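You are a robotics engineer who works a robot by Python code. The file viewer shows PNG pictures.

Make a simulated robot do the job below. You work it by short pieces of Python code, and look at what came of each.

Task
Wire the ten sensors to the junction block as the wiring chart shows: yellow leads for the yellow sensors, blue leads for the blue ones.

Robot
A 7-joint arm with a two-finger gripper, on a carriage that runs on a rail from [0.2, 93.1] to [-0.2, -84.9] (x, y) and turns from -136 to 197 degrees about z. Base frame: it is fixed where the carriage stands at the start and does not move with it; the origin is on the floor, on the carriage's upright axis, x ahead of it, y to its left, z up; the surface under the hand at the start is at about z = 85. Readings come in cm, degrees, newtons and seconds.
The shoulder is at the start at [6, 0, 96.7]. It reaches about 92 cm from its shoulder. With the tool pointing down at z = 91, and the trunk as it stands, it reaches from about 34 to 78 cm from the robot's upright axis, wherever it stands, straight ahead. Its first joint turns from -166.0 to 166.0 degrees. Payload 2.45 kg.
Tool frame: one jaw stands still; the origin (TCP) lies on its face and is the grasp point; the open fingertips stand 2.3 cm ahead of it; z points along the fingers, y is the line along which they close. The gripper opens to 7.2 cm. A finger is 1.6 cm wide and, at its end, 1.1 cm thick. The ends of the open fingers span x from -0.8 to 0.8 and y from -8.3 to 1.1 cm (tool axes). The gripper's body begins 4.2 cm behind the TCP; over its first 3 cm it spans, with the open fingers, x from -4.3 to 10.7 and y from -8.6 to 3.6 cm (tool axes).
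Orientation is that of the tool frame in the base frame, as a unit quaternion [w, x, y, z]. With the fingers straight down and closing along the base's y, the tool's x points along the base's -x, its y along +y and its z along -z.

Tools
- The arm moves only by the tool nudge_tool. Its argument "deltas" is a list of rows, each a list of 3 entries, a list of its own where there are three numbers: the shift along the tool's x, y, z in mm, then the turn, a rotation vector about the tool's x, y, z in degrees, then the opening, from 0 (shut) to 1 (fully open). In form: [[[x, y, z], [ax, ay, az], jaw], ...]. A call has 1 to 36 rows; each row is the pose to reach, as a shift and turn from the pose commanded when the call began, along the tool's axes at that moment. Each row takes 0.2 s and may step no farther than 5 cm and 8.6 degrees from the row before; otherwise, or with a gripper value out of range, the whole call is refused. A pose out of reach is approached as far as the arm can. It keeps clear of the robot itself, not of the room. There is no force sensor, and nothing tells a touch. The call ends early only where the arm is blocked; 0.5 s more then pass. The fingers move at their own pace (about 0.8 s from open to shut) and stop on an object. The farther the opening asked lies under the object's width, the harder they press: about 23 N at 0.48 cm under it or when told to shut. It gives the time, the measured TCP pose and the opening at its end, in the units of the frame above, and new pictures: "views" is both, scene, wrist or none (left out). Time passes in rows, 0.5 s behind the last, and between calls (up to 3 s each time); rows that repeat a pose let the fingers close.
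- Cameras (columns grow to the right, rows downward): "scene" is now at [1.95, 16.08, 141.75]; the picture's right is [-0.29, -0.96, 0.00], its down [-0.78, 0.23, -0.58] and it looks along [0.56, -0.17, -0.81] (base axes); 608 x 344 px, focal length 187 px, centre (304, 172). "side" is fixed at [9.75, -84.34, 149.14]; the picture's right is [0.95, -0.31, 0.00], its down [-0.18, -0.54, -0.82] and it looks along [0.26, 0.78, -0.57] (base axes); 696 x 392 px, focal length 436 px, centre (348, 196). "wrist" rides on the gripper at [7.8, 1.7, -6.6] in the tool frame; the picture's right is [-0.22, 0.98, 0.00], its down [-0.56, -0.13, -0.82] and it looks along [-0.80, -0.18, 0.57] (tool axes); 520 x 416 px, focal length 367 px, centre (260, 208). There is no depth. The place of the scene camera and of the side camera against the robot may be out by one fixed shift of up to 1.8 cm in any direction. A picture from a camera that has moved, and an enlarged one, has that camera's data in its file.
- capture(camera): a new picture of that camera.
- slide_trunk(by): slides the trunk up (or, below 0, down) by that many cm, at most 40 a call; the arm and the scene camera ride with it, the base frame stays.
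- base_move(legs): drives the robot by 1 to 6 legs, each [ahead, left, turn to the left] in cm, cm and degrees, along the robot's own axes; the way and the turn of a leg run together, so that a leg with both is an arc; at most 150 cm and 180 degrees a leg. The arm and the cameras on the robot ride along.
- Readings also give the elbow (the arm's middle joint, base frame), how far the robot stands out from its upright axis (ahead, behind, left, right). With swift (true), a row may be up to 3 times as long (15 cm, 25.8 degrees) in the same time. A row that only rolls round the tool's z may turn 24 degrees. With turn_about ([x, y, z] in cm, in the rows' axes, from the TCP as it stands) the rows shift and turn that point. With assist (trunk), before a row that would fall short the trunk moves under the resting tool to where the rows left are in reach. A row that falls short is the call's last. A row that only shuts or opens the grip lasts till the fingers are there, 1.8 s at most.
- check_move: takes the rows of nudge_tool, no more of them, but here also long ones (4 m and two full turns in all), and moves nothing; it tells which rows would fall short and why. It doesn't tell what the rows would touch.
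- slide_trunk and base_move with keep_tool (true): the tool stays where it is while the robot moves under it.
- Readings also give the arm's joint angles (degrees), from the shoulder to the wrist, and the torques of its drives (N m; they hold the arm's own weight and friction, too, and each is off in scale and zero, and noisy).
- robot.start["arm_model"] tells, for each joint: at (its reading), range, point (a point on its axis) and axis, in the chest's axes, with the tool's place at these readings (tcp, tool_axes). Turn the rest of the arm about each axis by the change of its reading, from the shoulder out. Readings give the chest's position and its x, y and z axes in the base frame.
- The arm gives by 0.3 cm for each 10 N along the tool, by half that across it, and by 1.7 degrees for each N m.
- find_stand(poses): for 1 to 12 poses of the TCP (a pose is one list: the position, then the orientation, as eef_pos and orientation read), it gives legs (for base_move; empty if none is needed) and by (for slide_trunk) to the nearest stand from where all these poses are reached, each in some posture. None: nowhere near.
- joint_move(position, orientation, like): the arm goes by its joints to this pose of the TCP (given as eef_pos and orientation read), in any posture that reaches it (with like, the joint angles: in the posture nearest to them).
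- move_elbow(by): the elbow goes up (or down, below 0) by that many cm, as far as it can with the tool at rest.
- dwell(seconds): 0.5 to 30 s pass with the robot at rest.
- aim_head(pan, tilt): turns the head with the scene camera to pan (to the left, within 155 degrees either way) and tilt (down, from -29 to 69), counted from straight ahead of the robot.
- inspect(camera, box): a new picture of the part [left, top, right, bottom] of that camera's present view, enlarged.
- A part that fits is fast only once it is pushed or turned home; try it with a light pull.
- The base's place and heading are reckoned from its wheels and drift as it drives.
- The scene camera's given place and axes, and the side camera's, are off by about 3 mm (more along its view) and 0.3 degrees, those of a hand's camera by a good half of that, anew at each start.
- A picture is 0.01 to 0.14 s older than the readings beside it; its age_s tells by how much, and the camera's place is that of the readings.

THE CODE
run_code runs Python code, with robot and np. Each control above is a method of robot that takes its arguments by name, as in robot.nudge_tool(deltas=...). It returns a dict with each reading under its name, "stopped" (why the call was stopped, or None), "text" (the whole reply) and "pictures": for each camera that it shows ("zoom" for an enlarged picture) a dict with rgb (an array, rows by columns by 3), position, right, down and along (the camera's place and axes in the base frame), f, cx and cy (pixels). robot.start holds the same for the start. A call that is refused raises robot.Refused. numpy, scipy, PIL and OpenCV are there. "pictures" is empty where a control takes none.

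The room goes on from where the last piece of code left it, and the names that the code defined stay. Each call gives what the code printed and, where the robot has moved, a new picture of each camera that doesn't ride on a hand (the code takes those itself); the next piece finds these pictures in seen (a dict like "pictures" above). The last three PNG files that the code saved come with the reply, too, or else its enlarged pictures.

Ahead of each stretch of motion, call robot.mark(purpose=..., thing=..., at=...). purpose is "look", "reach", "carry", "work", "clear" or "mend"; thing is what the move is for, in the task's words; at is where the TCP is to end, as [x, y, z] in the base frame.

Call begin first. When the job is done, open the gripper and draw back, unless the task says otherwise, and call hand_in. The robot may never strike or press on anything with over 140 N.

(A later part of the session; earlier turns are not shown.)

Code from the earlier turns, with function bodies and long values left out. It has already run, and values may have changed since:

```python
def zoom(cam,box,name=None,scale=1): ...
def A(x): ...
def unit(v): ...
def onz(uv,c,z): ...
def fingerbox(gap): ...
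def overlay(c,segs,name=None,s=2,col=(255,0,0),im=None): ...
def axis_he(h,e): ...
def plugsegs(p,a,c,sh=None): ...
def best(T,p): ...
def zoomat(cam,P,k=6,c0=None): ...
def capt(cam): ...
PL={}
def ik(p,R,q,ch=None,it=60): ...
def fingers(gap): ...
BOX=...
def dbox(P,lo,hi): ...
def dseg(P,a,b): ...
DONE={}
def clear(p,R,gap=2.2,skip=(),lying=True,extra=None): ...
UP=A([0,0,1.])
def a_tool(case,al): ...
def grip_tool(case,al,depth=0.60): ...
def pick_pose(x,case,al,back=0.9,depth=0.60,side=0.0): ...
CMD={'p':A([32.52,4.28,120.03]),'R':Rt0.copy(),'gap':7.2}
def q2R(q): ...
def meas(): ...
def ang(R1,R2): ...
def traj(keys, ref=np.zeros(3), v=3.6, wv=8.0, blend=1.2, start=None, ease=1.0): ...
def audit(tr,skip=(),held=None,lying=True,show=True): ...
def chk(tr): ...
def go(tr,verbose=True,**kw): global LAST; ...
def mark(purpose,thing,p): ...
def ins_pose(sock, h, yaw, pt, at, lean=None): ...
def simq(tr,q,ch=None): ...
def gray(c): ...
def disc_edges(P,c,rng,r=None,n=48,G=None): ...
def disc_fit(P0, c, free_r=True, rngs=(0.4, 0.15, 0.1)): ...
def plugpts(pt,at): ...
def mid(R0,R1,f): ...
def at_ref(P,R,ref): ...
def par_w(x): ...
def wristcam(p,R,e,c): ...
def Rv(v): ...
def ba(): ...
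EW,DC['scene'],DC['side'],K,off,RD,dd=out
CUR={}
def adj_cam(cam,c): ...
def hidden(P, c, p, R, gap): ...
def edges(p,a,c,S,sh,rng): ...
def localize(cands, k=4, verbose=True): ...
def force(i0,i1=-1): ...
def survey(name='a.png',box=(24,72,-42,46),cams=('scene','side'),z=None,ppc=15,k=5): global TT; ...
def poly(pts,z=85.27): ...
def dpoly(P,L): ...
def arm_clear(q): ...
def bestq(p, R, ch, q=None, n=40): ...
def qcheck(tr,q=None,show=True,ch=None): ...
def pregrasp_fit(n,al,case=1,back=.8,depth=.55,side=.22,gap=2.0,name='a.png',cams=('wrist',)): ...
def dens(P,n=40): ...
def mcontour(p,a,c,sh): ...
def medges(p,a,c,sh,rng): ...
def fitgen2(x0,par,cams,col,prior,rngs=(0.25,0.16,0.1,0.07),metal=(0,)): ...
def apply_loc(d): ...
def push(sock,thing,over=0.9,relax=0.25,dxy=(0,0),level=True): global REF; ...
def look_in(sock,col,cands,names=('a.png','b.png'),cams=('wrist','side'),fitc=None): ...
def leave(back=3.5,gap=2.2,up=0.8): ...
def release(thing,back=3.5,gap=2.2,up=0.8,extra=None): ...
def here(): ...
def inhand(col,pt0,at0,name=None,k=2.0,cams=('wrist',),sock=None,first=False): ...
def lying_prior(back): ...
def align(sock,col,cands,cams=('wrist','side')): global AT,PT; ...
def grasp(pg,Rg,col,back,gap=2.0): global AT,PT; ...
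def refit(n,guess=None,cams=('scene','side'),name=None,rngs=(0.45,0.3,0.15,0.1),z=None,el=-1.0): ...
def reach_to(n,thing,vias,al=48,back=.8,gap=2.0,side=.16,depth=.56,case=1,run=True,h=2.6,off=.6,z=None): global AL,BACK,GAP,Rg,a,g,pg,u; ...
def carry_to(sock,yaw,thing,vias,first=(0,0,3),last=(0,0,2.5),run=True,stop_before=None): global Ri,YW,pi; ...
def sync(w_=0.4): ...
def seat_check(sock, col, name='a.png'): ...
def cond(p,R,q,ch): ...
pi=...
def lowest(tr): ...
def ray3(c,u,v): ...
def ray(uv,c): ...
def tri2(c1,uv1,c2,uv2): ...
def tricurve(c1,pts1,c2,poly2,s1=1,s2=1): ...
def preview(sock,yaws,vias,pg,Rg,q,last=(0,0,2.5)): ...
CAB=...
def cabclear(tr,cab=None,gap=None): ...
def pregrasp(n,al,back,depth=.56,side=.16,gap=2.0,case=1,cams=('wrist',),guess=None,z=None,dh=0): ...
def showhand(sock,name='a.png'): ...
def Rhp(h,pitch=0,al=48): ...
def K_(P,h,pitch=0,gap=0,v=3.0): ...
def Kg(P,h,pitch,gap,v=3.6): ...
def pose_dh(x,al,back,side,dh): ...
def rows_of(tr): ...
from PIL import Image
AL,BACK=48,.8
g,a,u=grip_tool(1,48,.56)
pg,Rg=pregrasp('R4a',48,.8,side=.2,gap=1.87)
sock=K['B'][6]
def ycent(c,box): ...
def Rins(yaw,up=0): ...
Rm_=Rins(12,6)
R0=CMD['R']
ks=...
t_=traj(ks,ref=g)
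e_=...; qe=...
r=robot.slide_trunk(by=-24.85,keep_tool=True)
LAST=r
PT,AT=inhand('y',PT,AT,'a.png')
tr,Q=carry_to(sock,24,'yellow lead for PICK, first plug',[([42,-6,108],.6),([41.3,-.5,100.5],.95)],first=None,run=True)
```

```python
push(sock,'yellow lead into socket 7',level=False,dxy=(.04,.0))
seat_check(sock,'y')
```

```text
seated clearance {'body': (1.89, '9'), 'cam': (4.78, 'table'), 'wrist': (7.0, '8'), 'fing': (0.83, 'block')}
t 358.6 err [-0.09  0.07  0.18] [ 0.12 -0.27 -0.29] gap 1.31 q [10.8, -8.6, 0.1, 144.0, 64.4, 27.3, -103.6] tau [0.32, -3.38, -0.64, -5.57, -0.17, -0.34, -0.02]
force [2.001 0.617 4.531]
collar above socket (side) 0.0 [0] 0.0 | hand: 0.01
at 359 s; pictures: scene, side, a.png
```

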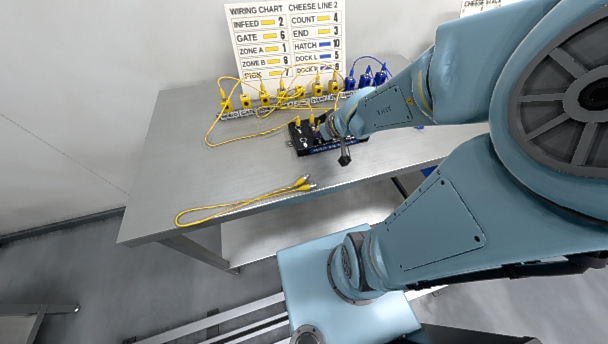

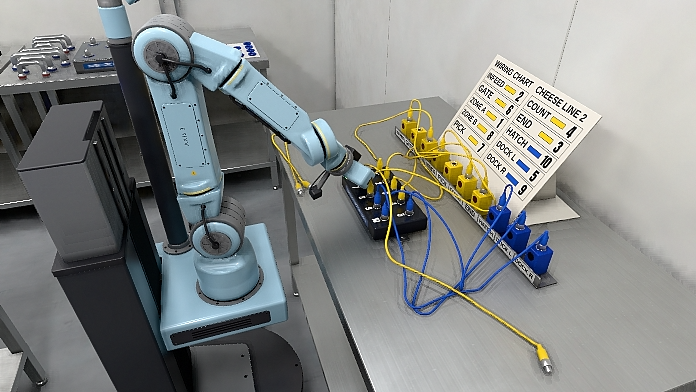

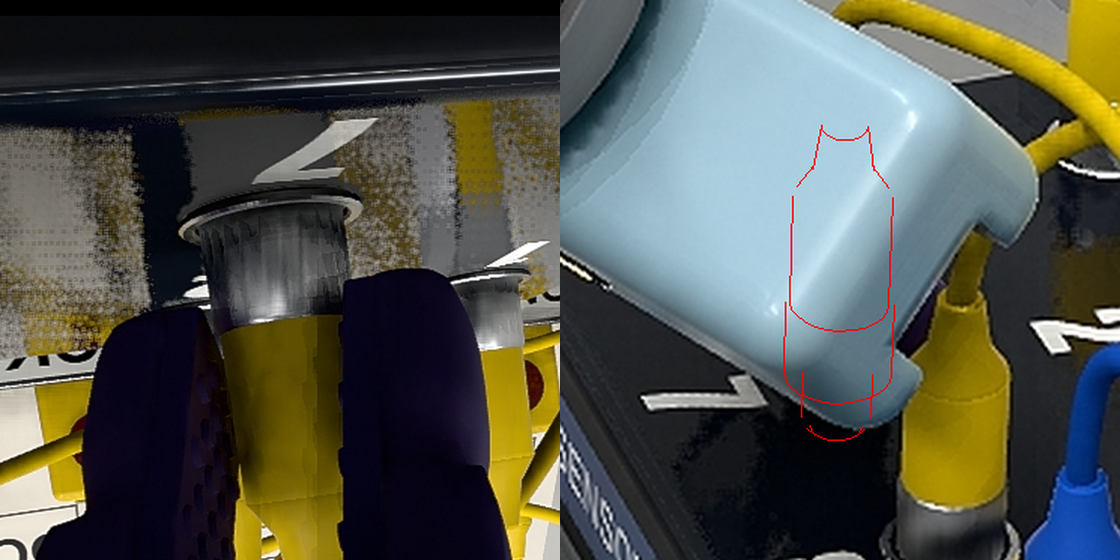

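```python
DONE['7']=sock
release('yellow lead in socket 7',back=3.2,gap=2.1,up=3.2); here(); sync()
print(CMD['p']+CMD['R']@g)
cs=capt('side'); P1=onz(A([545.,360.]),cs,85.77); P2=onz(A([539.,345.]),cs,85.77); hb=np.degrees(np.arctan2(*(P1-P2)[[1,0]])); print(P1,hb)
refit('R4b',guess=(P1[0],P1[1],hb),cams=('side',),name='a.png')
zoom('side',[280,100,600,392],'b.png',2)
```

```text
t 360.3 err [-0.07  0.09 -0.17] [ 0.05 -0.29 -0.43] gap 2.12 q [15.7, -16.7, 1.9, 139.3, 41.2, 37.5, -85.1] tau [-0.2, -4.2, -1.07, -8.84, 0.21, -0.27, -0.06]
[39.599 -0.056 96.137]
[ 53.7   -53.023  85.77 ] -109.38906371440932
R4b [  53.555  -53.227   85.77  -109.162   -1.   ] [50] 0.27 moved [  17.729  -25.157 -189.889]
at 360 s; pictures: scene, side, a.png, b.png
```

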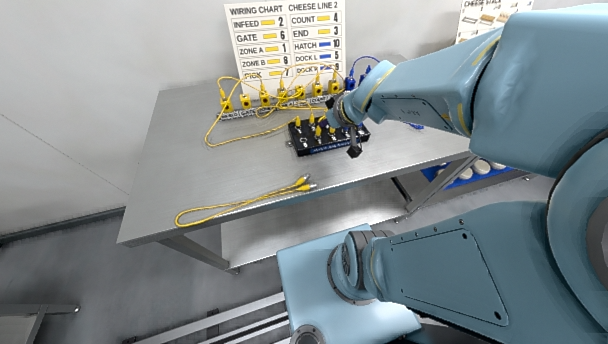

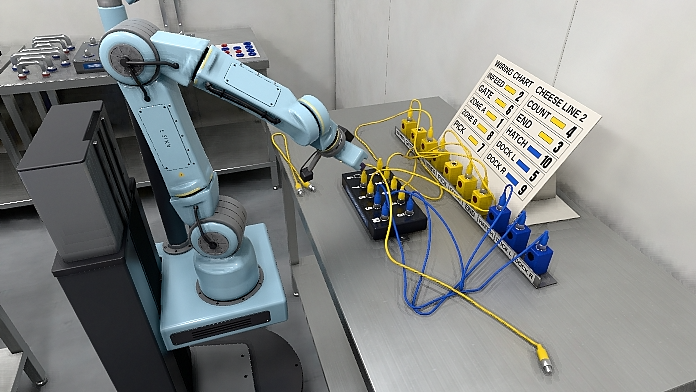

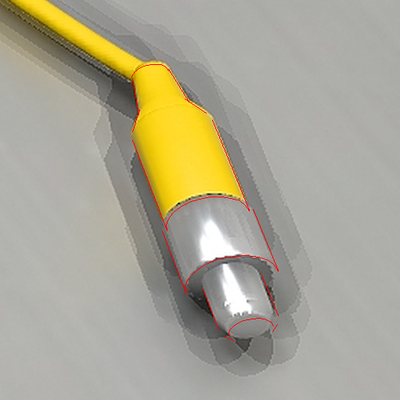

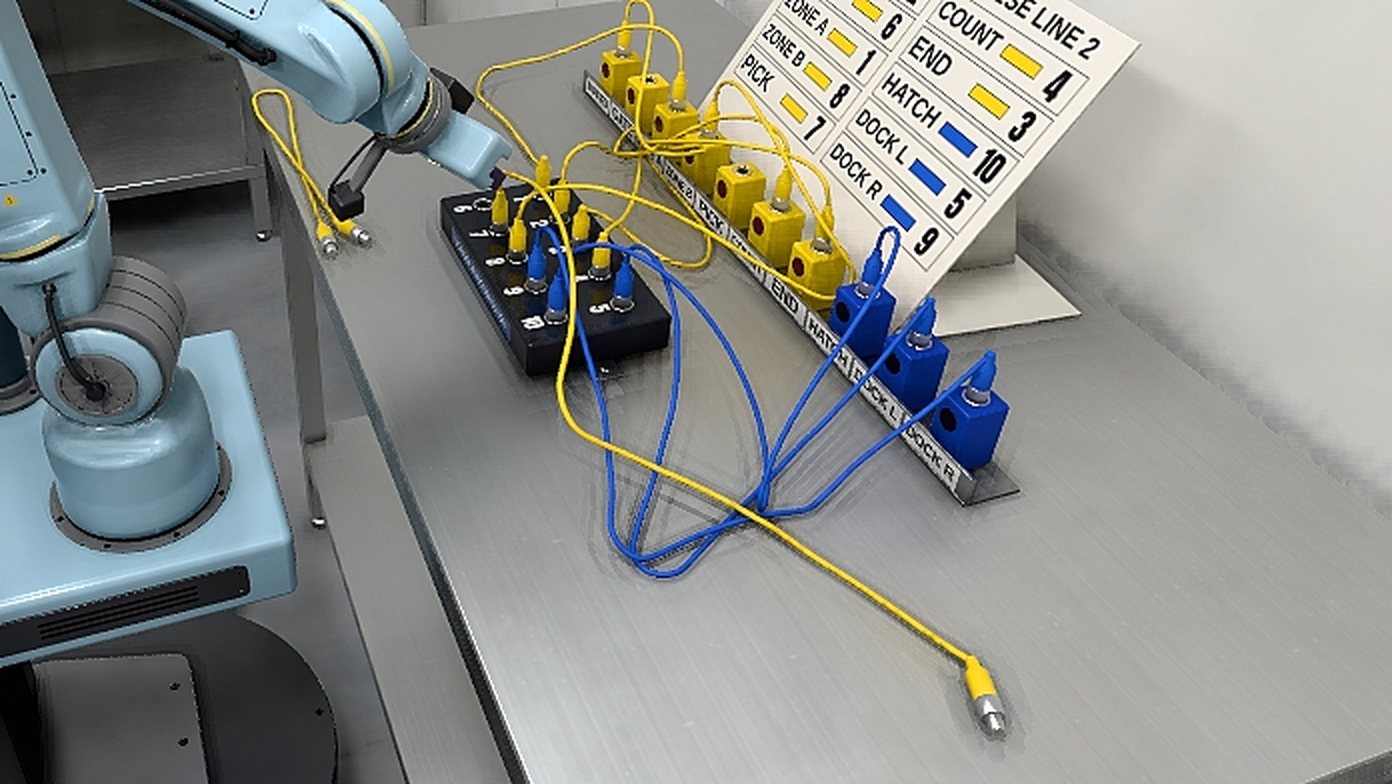

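```python
tr,Q=reach_to('R4b','yellow lead for PICK, second plug',[([38.8,-1.5,100],.03),([42,-15,106],.3),([50,-39,103],.78)],al=48,back=.8,gap=2.0,side=.22,run=False)
print(Q[::3].round())
preview(K['S'][4],(-30,-15,0,10),[([52,-46,100],.15),([53,-25,110],.55),([61,-5,108],.95)],pg,Rg,Q[-1,:7])
```

```text
at grasp {'body': (2.21, 'table'), 'cam': (10.88, 'table'), 'wrist': (3.66, 'DOCK R'), 'fing': (11.39, 'rail')}
22 rows, max step [3.4 6.4] {'body': (4.81, 'table', 21), 'cam': (10.76, 'table', 0), 'wrist': (5.45, 'DOCK R', 21), 'fing': (1.36, 'R4b', 21)}
end q [  30.   47.  -14.   64.  -61.   69. -109.] margin [134.  66. 133.   9. 103.  72.  54.] dq [ 2.  4.  1.  7. 10.  8.  4.] ikerr 0.0 min|q6| 39.0 arm clear 6.7 elbow [ 34. -17. 110.]
every row is in reach
[[  16.  -17.    2.  138.   38.   39.  -84.    0.]
 [  22.  -15.   -0.  122.   11.   61.  -82.    0.]
 [  24.   -4.   -4.  102.  -13.   81.  -92.    0.]
 [  26.    9.   -5.   88.  -30.   89. -104.    0.]
 [  27.   22.   -8.   73.  -46.   92. -114.    0.]
 [  28.   33.  -11.   67.  -54.   85. -117.    0.]
 [  30.   44.  -13.   63.  -59.   74. -114.    0.]
 [  30.   47.  -14.   64.  -61.   69. -109.    0.]]
yaw -30 26 {'body': (2.76, 'ZONE B'), 'cam': (5.2, 'block'), 'wrist': (6.07, 'ZONE B'), 'fing': (0.82, 'S4')}
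end q [-16.  21. -11.  96. -48.  39.  54.] margin [134.  69. 133.  51. 103.  70.  61.] dq [ 4.  3.  1.  3.  3.  6. 14.] ikerr 0.0 min|q6| 39.0 arm clear 6.1 elbow [ 24.   4. 121.]
yaw -15 26 {'body': (4.03, 'ZONE B'), 'cam': (4.05, 'block'), 'wrist': (7.27, 'ZONE B'), 'fing': (0.82, 'S4')}
end q [-11.  19.  -9. 100. -32.  26.  32.] margin [134.  69. 133.  47. 103.  69.  58.] dq [ 4.  3.  1.  4.  4.  8. 13.] ikerr 0.0 min|q6| 26.0 arm clear 6.1 elbow [ 23.   3. 122.]
yaw 0 26 {'body': (4.15, 'COUNT'), 'cam': (3.26, '2'), 'wrist': (8.52, 'ZONE B'), 'fing': (0.82, 'S4')}
end q [ -1.  18.  -1. 102.  -4.  21.  -6.] margin [134.  69. 133.  45. 103.  66.  55.] dq [ 3.  3.  1.  4.  5.  9. 10.] ikerr 0.0 min|q6| 21.0 arm clear 6.1 elbow [ 22.   0. 122.]
yaw 10 26 {'body': (3.37, 'COUNT'), 'cam': (3.07, '2'), 'wrist': (8.4, 'COUNT'), 'fing': (0.82, 'S4')}
end q [  7.  18.   6. 102.  14.  24. -35.] margin [134.  69. 133.  45. 103.  63.  53.] dq [2. 3. 1. 4. 6. 9. 9.] ikerr 0.0 min|q6| 24.0 arm clear 6.1 elbow [ 22.  -2. 122.]
at 360 s; pictures: scene, side
```

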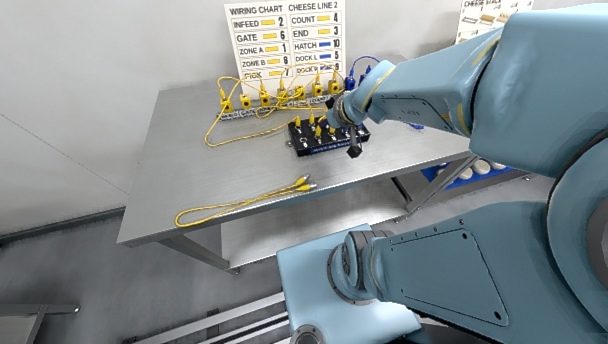

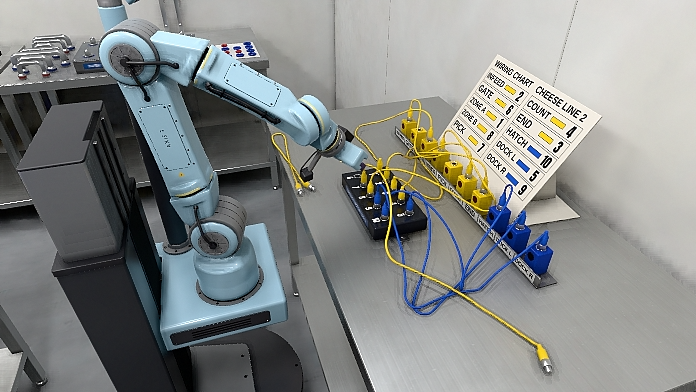

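```python
mark('reach','yellow lead for PICK, second plug',pg); go(tr)
pg,Rg=pregrasp('R4b',AL,BACK,side=.22,gap=2.0)
```

```text
t 365.1 err [-0.06  0.03  0.03] [ 0.1   0.05 -0.3 ] gap 2.04 q [30.2, 47.2, -13.4, 64.1, -61.0, 69.5, -109.0] tau [-0.28, -26.32, -2.65, -9.02, -0.66, -0.34, 0.05]
reading-cmd [-0.016  0.077  0.029]
R4b [  53.643  -52.989   85.77  -110.078   -1.   ] [47, 44] 0.57 moved [ 0.088  0.238 -0.916]
to go [ 0.705 -0.032 -2.629] turn 0.9 {'body': (2.21, 'table'), 'cam': (10.88, 'table'), 'wrist': (3.33, 'DOCK R'), 'fing': (11.17, 'rail')}
at 365 s; pictures: scene, side, a.png
```

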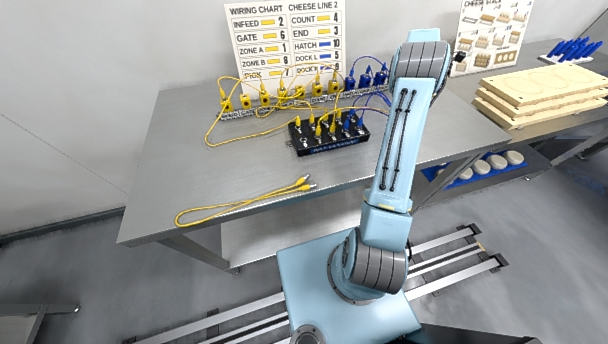

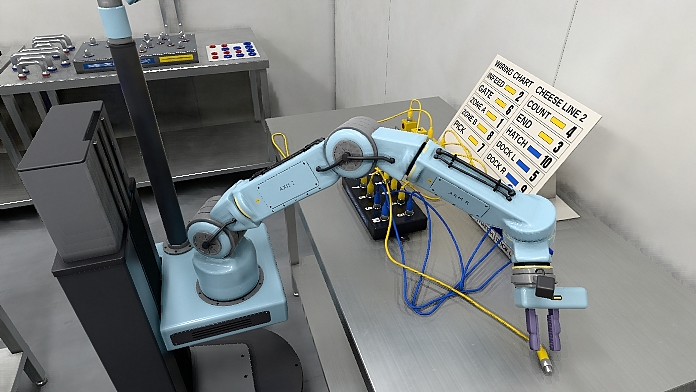

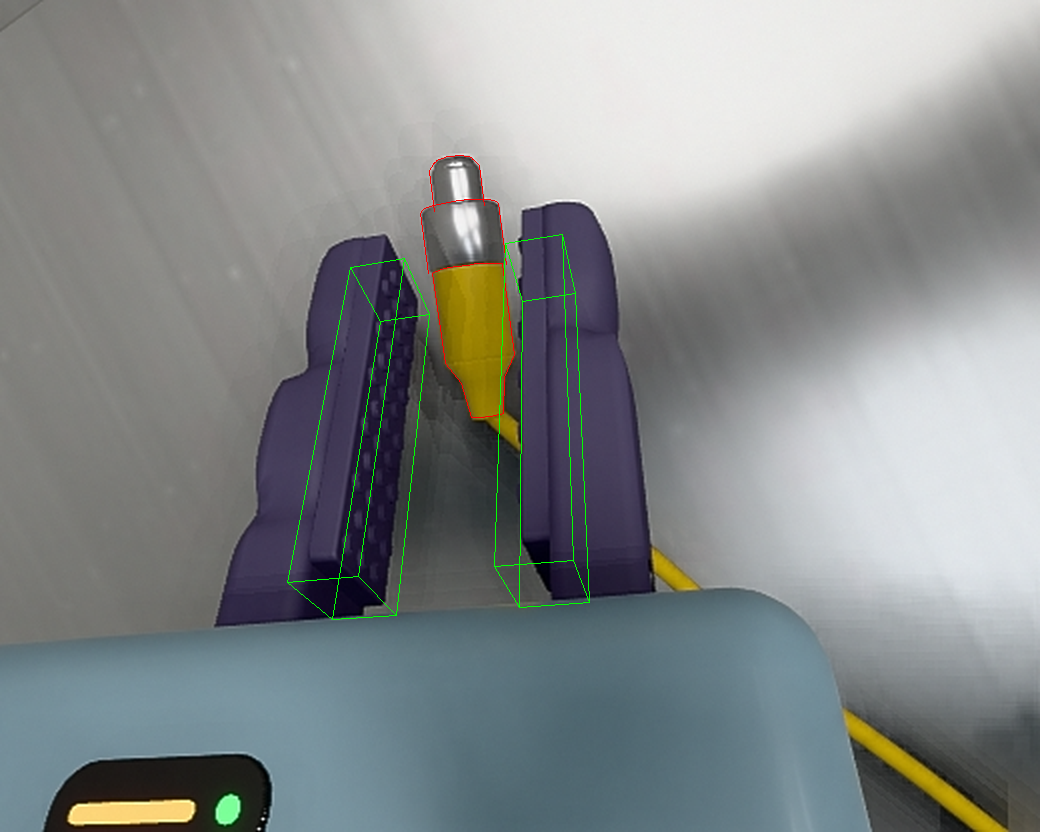

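```python
grasp(pg,Rg,'y',BACK); PL.pop('R4b')
cS=zoom('scene',[210,50,350,130],'b.png',2)
cD=zoom('side',[370,90,510,210],'c.png',2)
```

```text
t 366.6 err [-0.12  0.09  0.1 ] [-0.06 -0.04  0.13] gap 1.33 q [29.7, 49.6, -13.7, 63.7, -61.0, 68.9, -106.3] tau [-0.16, -26.88, -2.93, -8.51, -0.7, -0.36, 0.08]
reading-cmd [-0.135  0.02   0.081]
in hand [ 0.041 -0.711  2.822] axial,depth,lat [ 0.202  0.211 -0.096] tilt [-1.706 -0.097] [19, 40] 0.34
at 367 s; pictures: scene, side, a.png, b.png, c.png
```

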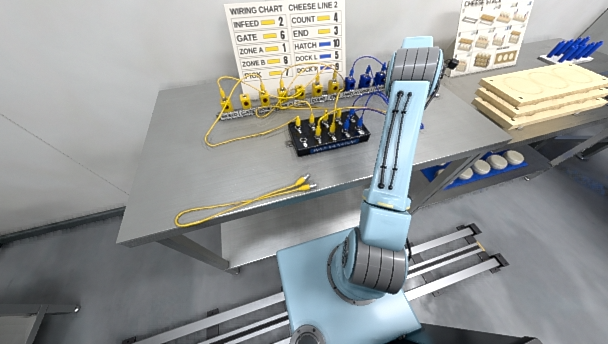

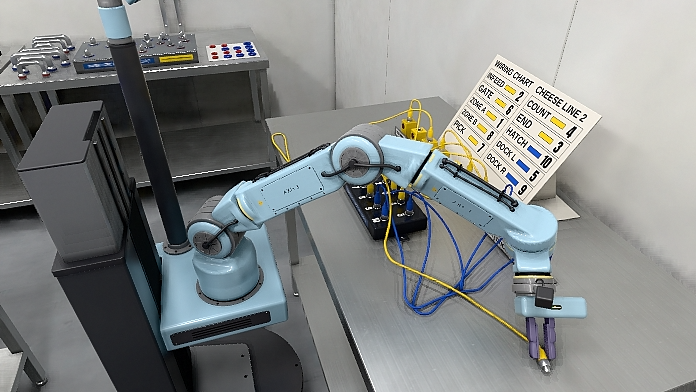

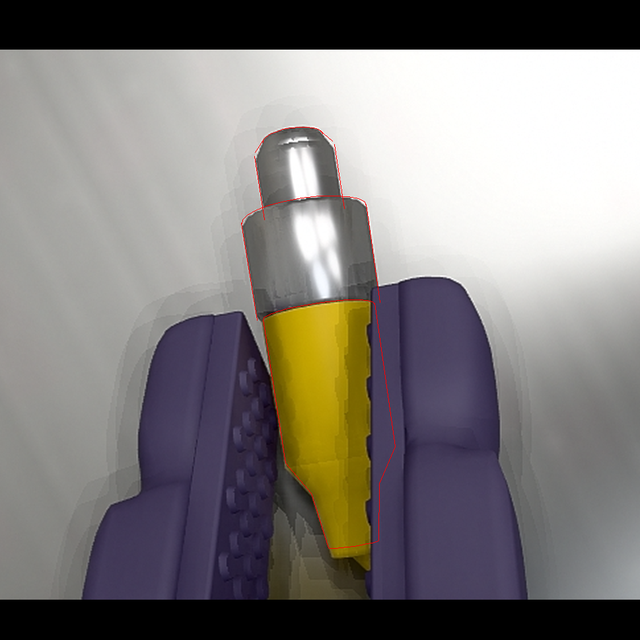

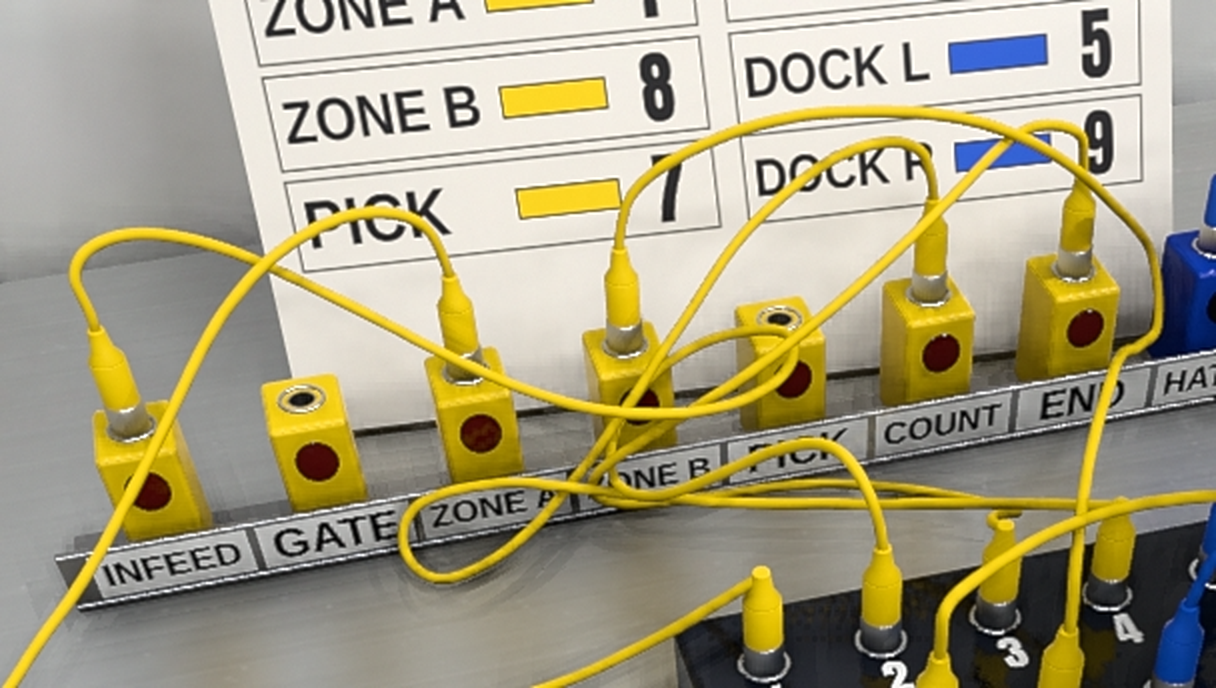

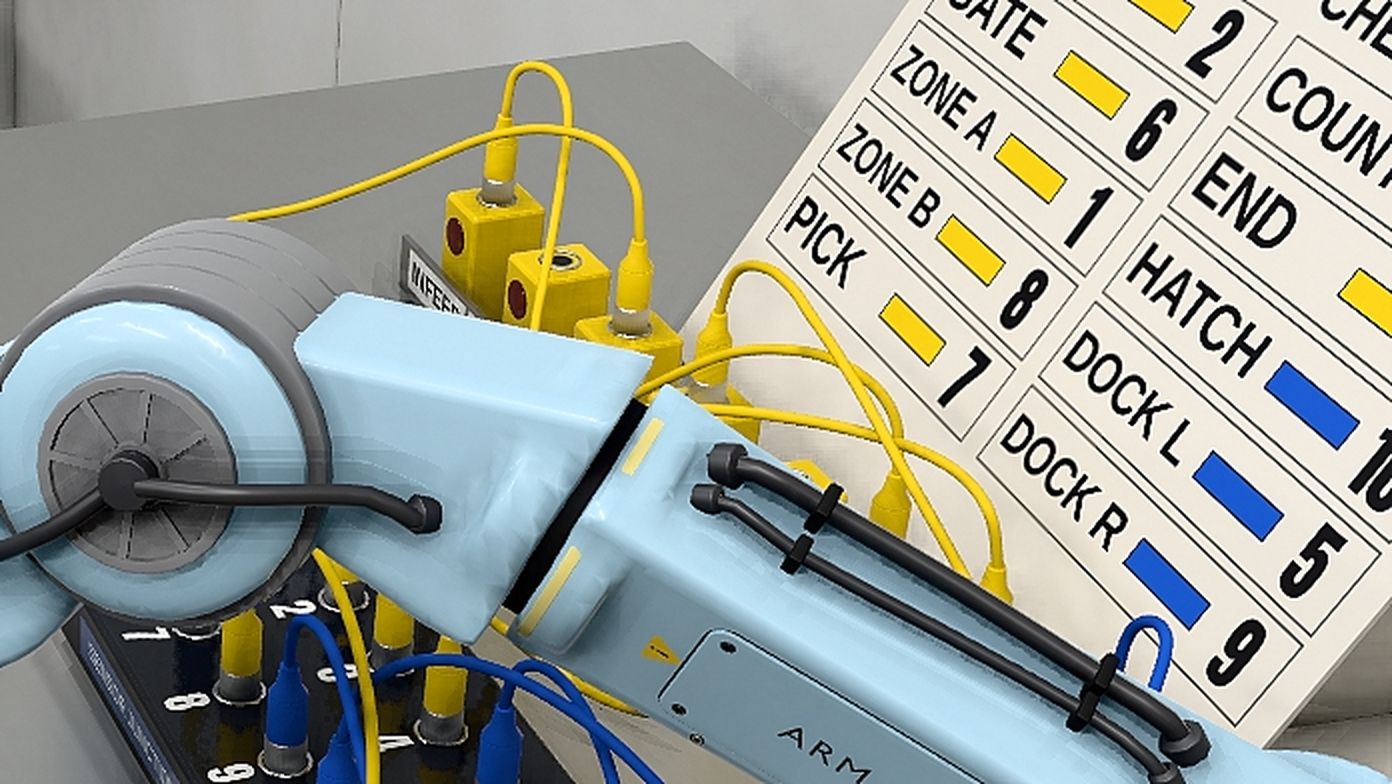

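```python
print(lying_prior(BACK))
zs=zoomat('side',CUR['p']+CUR['R']@PT,6)
im=overlay(zs,plugsegs(CUR['p']+CUR['R']@PT,CUR['R']@AT,zs)); overlay(zs,fingerbox(1.33)@CUR['R'].T+CUR['p'],'a.png',col=(0,255,0),im=im)
print(CUR['p']+CUR['R']@PT)
```

```text
(array([ 0.071, -0.7  ,  2.531]), array([0.649, 0.   , 0.761]))
[ 53.246 -53.083  85.554]
at 367 s; pictures: a.png
```

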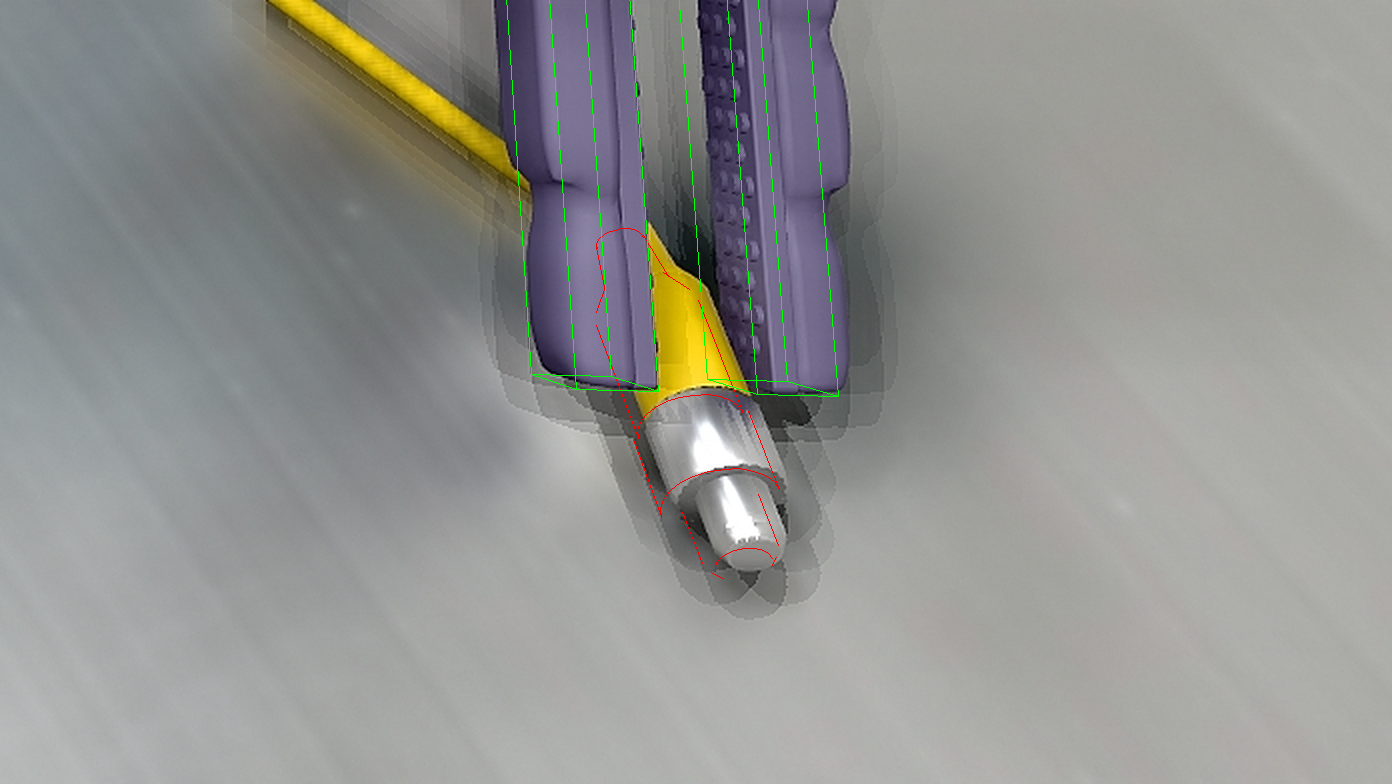

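```python
p0_,a0_=lying_prior(BACK)
pt1,at1=inhand('y',p0_,a0_,'a.png',cams=('wrist','side'))
cor=A([-.78,0,2.3]); uu=unit(np.cross(at1,[0,1,0])); print('depth of corner below axis',(cor-pt1)@uu,' typical',(cor-A([.102,-.645,2.43]))@uu)
```

```text
in hand [ 0.078 -0.695  2.755] axial,depth,lat [ 0.175  0.139 -0.08 ] tilt [-0.314 -0.472] [19, 18, 40] 0.67 
depth of corner below axis 0.3530518102185092  typical 0.5830798730864066
at 367 s; pictures: a.png
```

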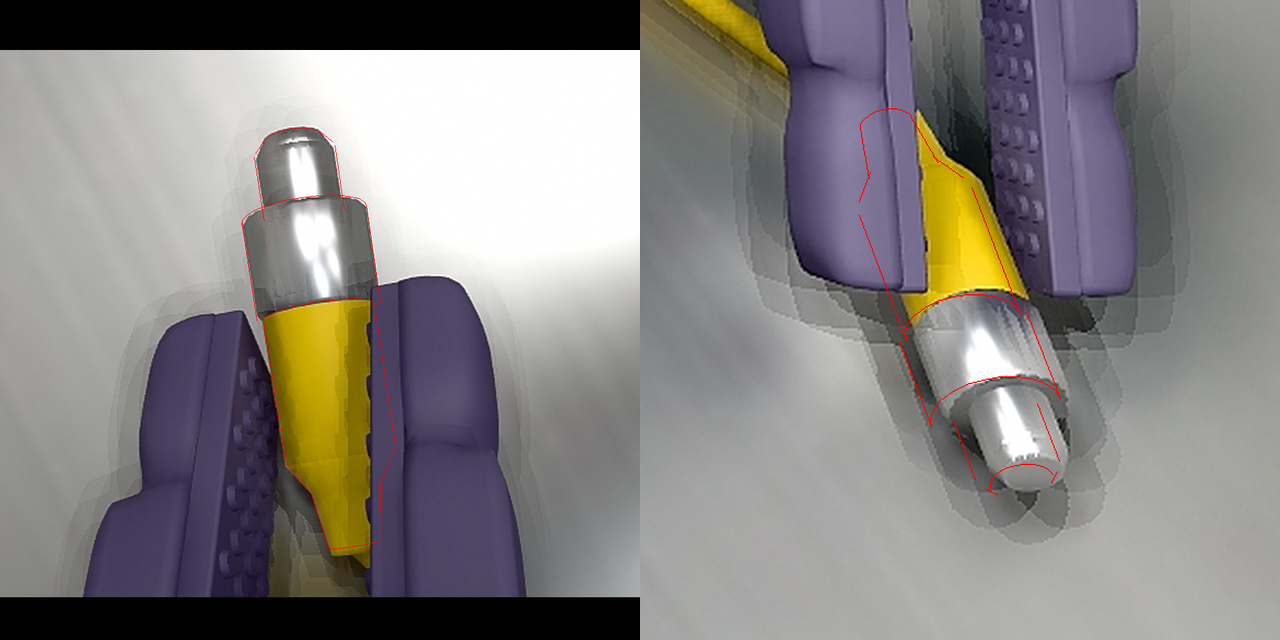

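```python
fw=axis_he(-110,0); pn=CMD['p']-UP*.22+fw*.15+CMD['R'][:,1]*.08
mark('mend','yellow lead for PICK, second plug, deeper grip',pn)
go([(CMD['p'],CMD['R'],1.8),(pn,CMD['R'],1.8),(pn,CMD['R'],1.8),(pn,CMD['R'],0)]); here(); print(CUR['p']-CMD['p'])
p0_,a0_=lying_prior(BACK); p0_=p0_+unit(np.cross(a0_,[0,1,0]))*.1
PT,AT=inhand('y',p0_,a0_,'a.png',cams=('wrist','side')); sync()
uu=unit(np.cross(AT,[0,1,0])); print('depth',(cor-PT)@uu)
```

```text
t 368.1 err [ 0.12 -0.07  0.03] [-0.06 -0.04  0.13] gap 1.33 q [29.8, 49.7, -13.7, 64.1, -61.0, 68.4, -105.8] tau [-0.29, -27.33, -2.93, -8.59, -0.75, -0.38, 0.1]
[ 0.069 -0.014  0.018]
in hand [ 0.174 -0.686  2.482] axial,depth,lat [ 0.036  0.04  -0.071] tilt [0.025 0.059] [19, 29, 38] 0.5 
depth 0.6078664613119777
at 368 s; pictures: scene, side, a.png
```

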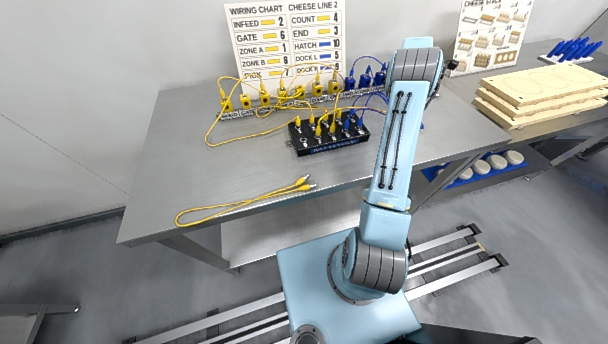

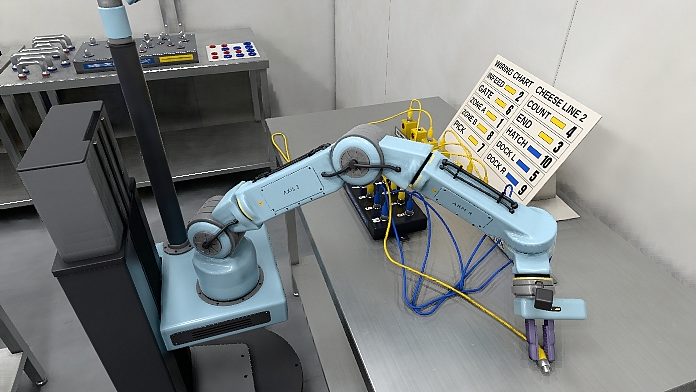

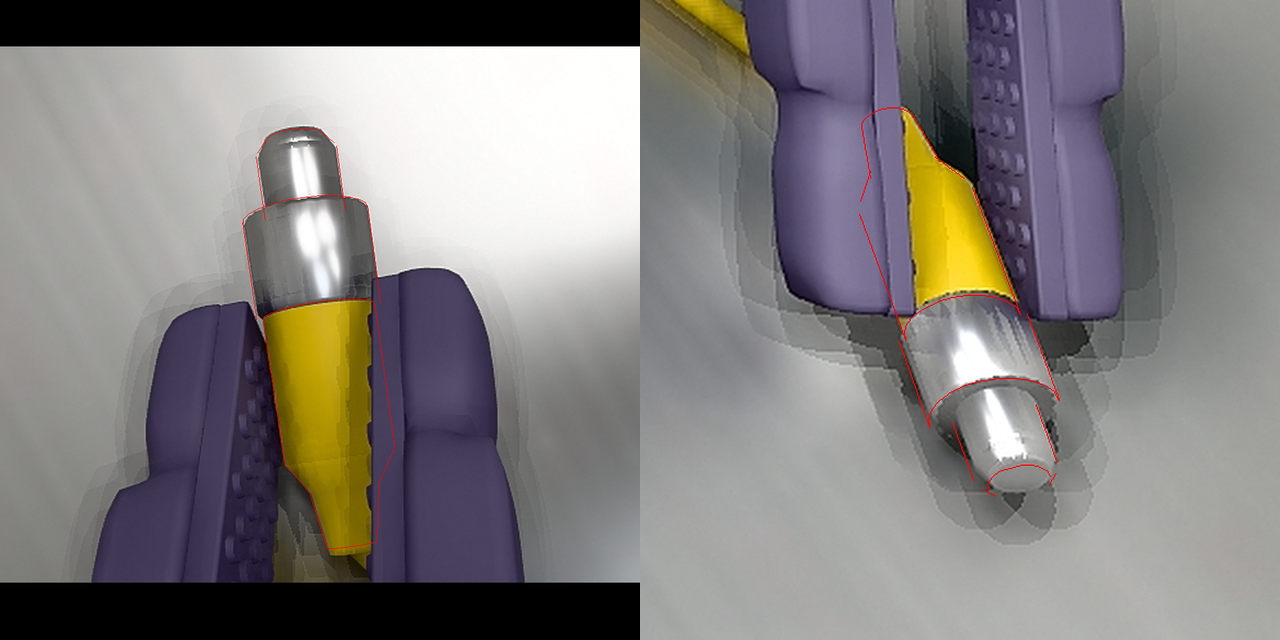

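```python
cS=adj_cam('scene',robot.inspect(camera='scene',box=[210,50,350,130])['pictures']['zoom']); cD=adj_cam('side',robot.inspect(camera='side',box=[370,90,510,210])['pictures']['zoom'])
ZB=tricurve(cD,[(718,312),(728,280),(755,266),(790,290),(830,350),(870,410),(910,480),(960,570)],cS,[(620,260),(620,248),(627,200),(670,160),(760,122),(880,111),(980,120),(1050,150),(1110,195),(1150,250),(1158,320)],2,2)
CN=tricurve(cD,[(897,470),(890,405),(860,370),(810,351),(750,349),(690,366),(645,392)],cS,[(934,215),(933,200),(925,160),(890,143),(830,160),(760,215),(700,295),(660,355),(620,420),(575,480)],2,2)
EN=tricurve(cD,[(997,568),(990,510),(955,465),(890,438),(800,419),(720,411)],cS,[(1082,180),(1082,165),(1075,130),(1040,125),(1000,148),(930,215),(860,280),(800,335),(740,380),(660,430),(600,470)],2,2)
print(K['S'][4])
```

```text
(718, 312) [array([65.7,  5.9, 95.5]), array([ 58.8,  -5.1, 102. ])]
(728, 280) [array([65.7,  5.5, 97.1]), array([ 60.7,  -2.4, 101.6])]
(755, 266) [array([65.6,  3.6, 98.6]), array([ 63.4,   0.2, 100.5])]
(790, 290) [array([67.6,  4. , 97.1]), array([ 64.1,  -1.3, 100.1])]
(830, 350) [array([70.6,  4.9, 93.5]), array([ 63.2,  -5.8, 100.1])]
(870, 410) [array([63.1, -8.9, 99.3])]
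(910, 480) [array([ 63.4, -11.5,  97.9])]
(960, 570) [array([ 64.1, -14.3,  95.7])]
(897, 470) [array([65.8, -7.4, 95.6]), array([72.1,  1.1, 89.7])]
(890, 405) [array([65.9, -6.1, 97.5]), array([69. , -1.8, 94.7])]
(860, 370) []
(810, 351) [array([64.4, -2.9, 98.4]), array([64.6, -2.5, 98.2])]
(750, 349) [array([60.6, -4.6, 99.9]), array([63.9,  0.5, 96.8])]
(690, 366) [array([58.3, -4.6, 99.6]), array([62.9,  2.9, 95. ])]
(645, 392) [array([62.4,  5.2, 92.8])]
(997, 568) [array([ 65.7, -14.2,  95.4]), array([71.3, -7.3, 90.1])]
(990, 510) [array([ 65.4, -13.5,  97.4]), array([ 68.1, -10.1,  94.9])]
(955, 465) []
(890, 438) [array([ 62.8, -10.7,  99.2]), array([ 62.9, -10.6,  99.1])]
(800, 419) [array([ 59.2, -10.5, 100.5]), array([61.4, -7.3, 98.4])]
(720, 411) [array([ 56.6,  -9.6, 100.8]), array([59.8, -4.5, 97.5])]
[65.799 -0.735 91.283]
at 368 s; pictures: 1568_zoom.png, 1569_zoom.png
```

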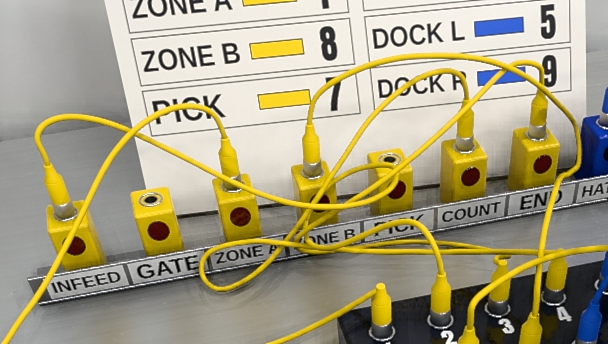

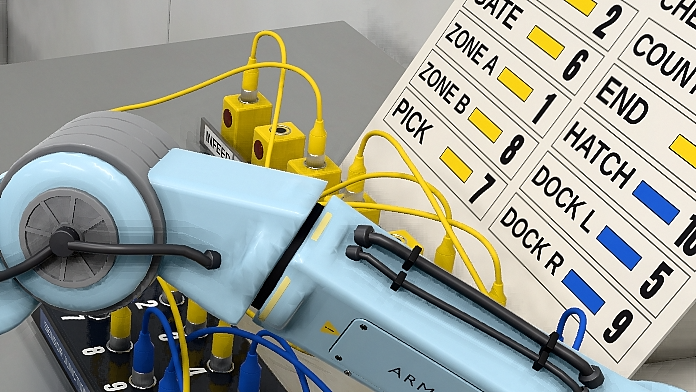

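```python
sock=K['S'][4]
CAB['ZB']=A([(65.7,5.9,95.5),(65.7,5.5,97.1),(65.6,3.6,98.6),(64.1,-1.3,100.1),(63.2,-5.8,100.1),(63.1,-8.9,99.3),(63.4,-11.5,97.9),(64.1,-14.3,95.7)])
CAB['CNT']=A([(65.8,-7.4,95.6),(65.9,-6.1,97.5),(64.5,-2.7,98.3),(63.9,.5,96.8),(62.9,2.9,95),(62.4,5.2,92.8)])
CAB['END']=A([(65.7,-14.2,95.4),(65.4,-13.5,97.4),(62.8,-10.7,99.2),(61.4,-7.3,98.4),(59.8,-4.5,97.5)])
print(BOX.keys(), BOX.get('chart'))
vias=[([52,-46,100],.13),([53,-26,110],.55),([62,-6,110],.95),([67.2,-.9,105],1.0)]
tr,Q=carry_to(sock,-5,'x',vias,first=(-.3,0,3),last=(1.0,0,3.2),run=False)
for i,(p_,R_,g_) in enumerate(tr): print(i,(p_+R_@g).round(1),end='; ')
cabclear(tr[-10:],{k:CAB[k] for k in ('ZB','CNT','END')})
```

```text
dict_keys(['table', 'block', 'rail', 'S0', 'S1', 'S2', 'S3', 'S4', 'S5', 'S6', 'S7', 'S8', 'S9']) None
seated {'body': (4.5, 'COUNT'), 'cam': (3.95, '2'), 'wrist': (8.08, 'ZONE B'), 'fing': (0.87, 'S4')}
26 rows, max step [3.5 7.2] {'body': (3.8, 'table', 0), 'cam': (4.35, '2', 25), 'wrist': (4.48, 'DOCK R', 0), 'fing': (2.72, 'S4', 25), 'plug': (0.79, 'S4', 25)}
end q [ -5.  18.  -4. 100. -13.  25.   5.] margin [134.  68. 133.  47. 103.  65.  56.] dq [ 3.  3.  1.  4.  5.  8. 11.] ikerr 0.0 min|q6| 25.0 arm clear 6.0 elbow [ 22.   1. 122.]
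every row is in reach
0 [ 53.5 -52.3  85.9]; 1 [ 53.4 -52.2  87.3]; 2 [ 53.1 -51.5  89.8]; 3 [ 52.8 -50.   92.8]; 4 [ 52.5 -48.3  95.9]; 5 [ 52.2 -46.5  98.8]; 6 [ 52.1 -44.  100.9]; 7 [ 52.3 -40.9 102.6]; 8 [ 52.4 -37.8 104.1]; 9 [ 52.6 -34.7 105.7]; 10 [ 52.7 -31.5 107.2]; 11 [ 52.9 -28.4 108.8]; 12 [ 53.5 -25.3 109.8]; 13 [ 54.8 -22.1 110. ]; 14 [ 56.2 -18.9 110. ]; 15 [ 57.6 -15.7 110. ]; 16 [ 59.1 -12.5 110. ]; 17 [ 60.5  -9.4 110. ]; 18 [ 62.   -6.4 109.6]; 19 [ 63.9  -4.1 108.1]; 20 [ 65.9  -2.2 106.1]; 21 [ 67.   -1.  103.7]; 22 [ 67.   -0.8 100.9]; 23 [66.7 -0.8 98.4]; 24 [66.3 -0.8 96.5]; 25 [65.9 -0.8 95.4]; 26 [65.8 -0.8 95.2]; [(np.float64(9.4), 'fing-ZB'), (np.float64(8.4), 'fing-ZB'), (np.float64(6.7), 'fing-ZB'), (np.float64(4.9), 'fing-ZB'), (np.float64(3.2), 'fing-ZB'), (np.float64(1.3), 'fing-ZB'), (np.float64(-0.1), 'fing-ZB'), (np.float64(-0.2), 'fing-CNT'), (np.float64(-0.2), 'fing-CNT'), (np.float64(-0.1), 'fing-CNT')]
at 368 s; pictures: scene, side
```

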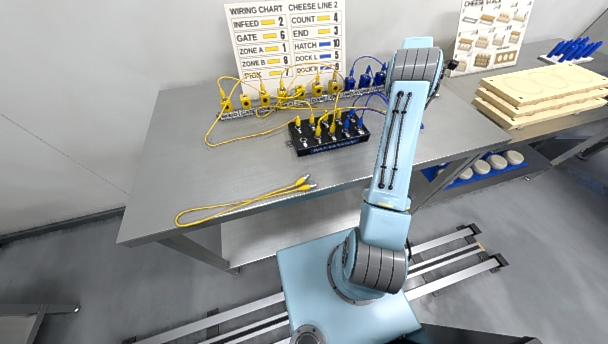

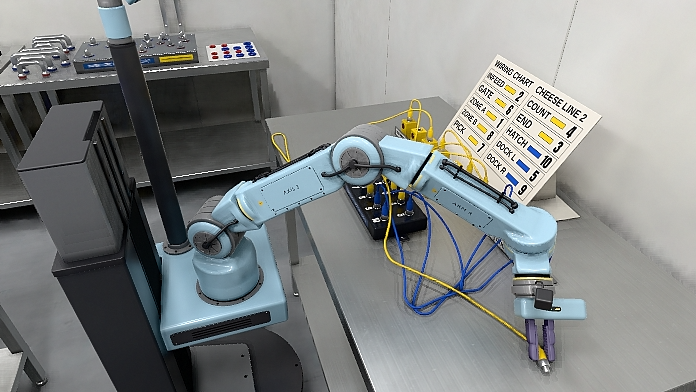

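```python
mark('carry','yellow lead for PICK, second plug',pi); go(tr)
O=align(sock,'y',[('S',4)])
zoom('side',[300,100,560,320],'b.png',2)
cw=capt('wrist'); Image.fromarray(cw['rgb']).resize((1040,832),Image.LANCZOS).save('c.png')
```

```text
t 373.9 err [ 0.   -0.13 -0.13] [0.07 0.25 0.29] gap 1.33 q [-5.3, 18.4, -5.2, 100.1, -12.1, 25.0, 3.9] tau [-0.78, -17.42, -1.19, -8.95, -0.26, -0.7, -0.09]
   S 4 [-0.082  0.114] 0.527 36
  shift [ 0.021 -0.094  0.025 -0.005 -0.004 -0.01 ] n 1 chi2 0.5
reading-cmd [ 0.04  -0.052 -0.128] true-cmd [ 0.06  -0.148 -0.102]
in hand [ 0.245 -0.654  2.382] axial,depth,lat [-0.03  -0.119 -0.039] tilt [-1.49  -0.749] [19, 2, 23] 0.32 ('tip-socket', array([-0.124, -0.125,  0.854]), 'lean', array([-1.736, -0.658]))
at 374 s; pictures: scene, side, a.png, b.png, c.png
```

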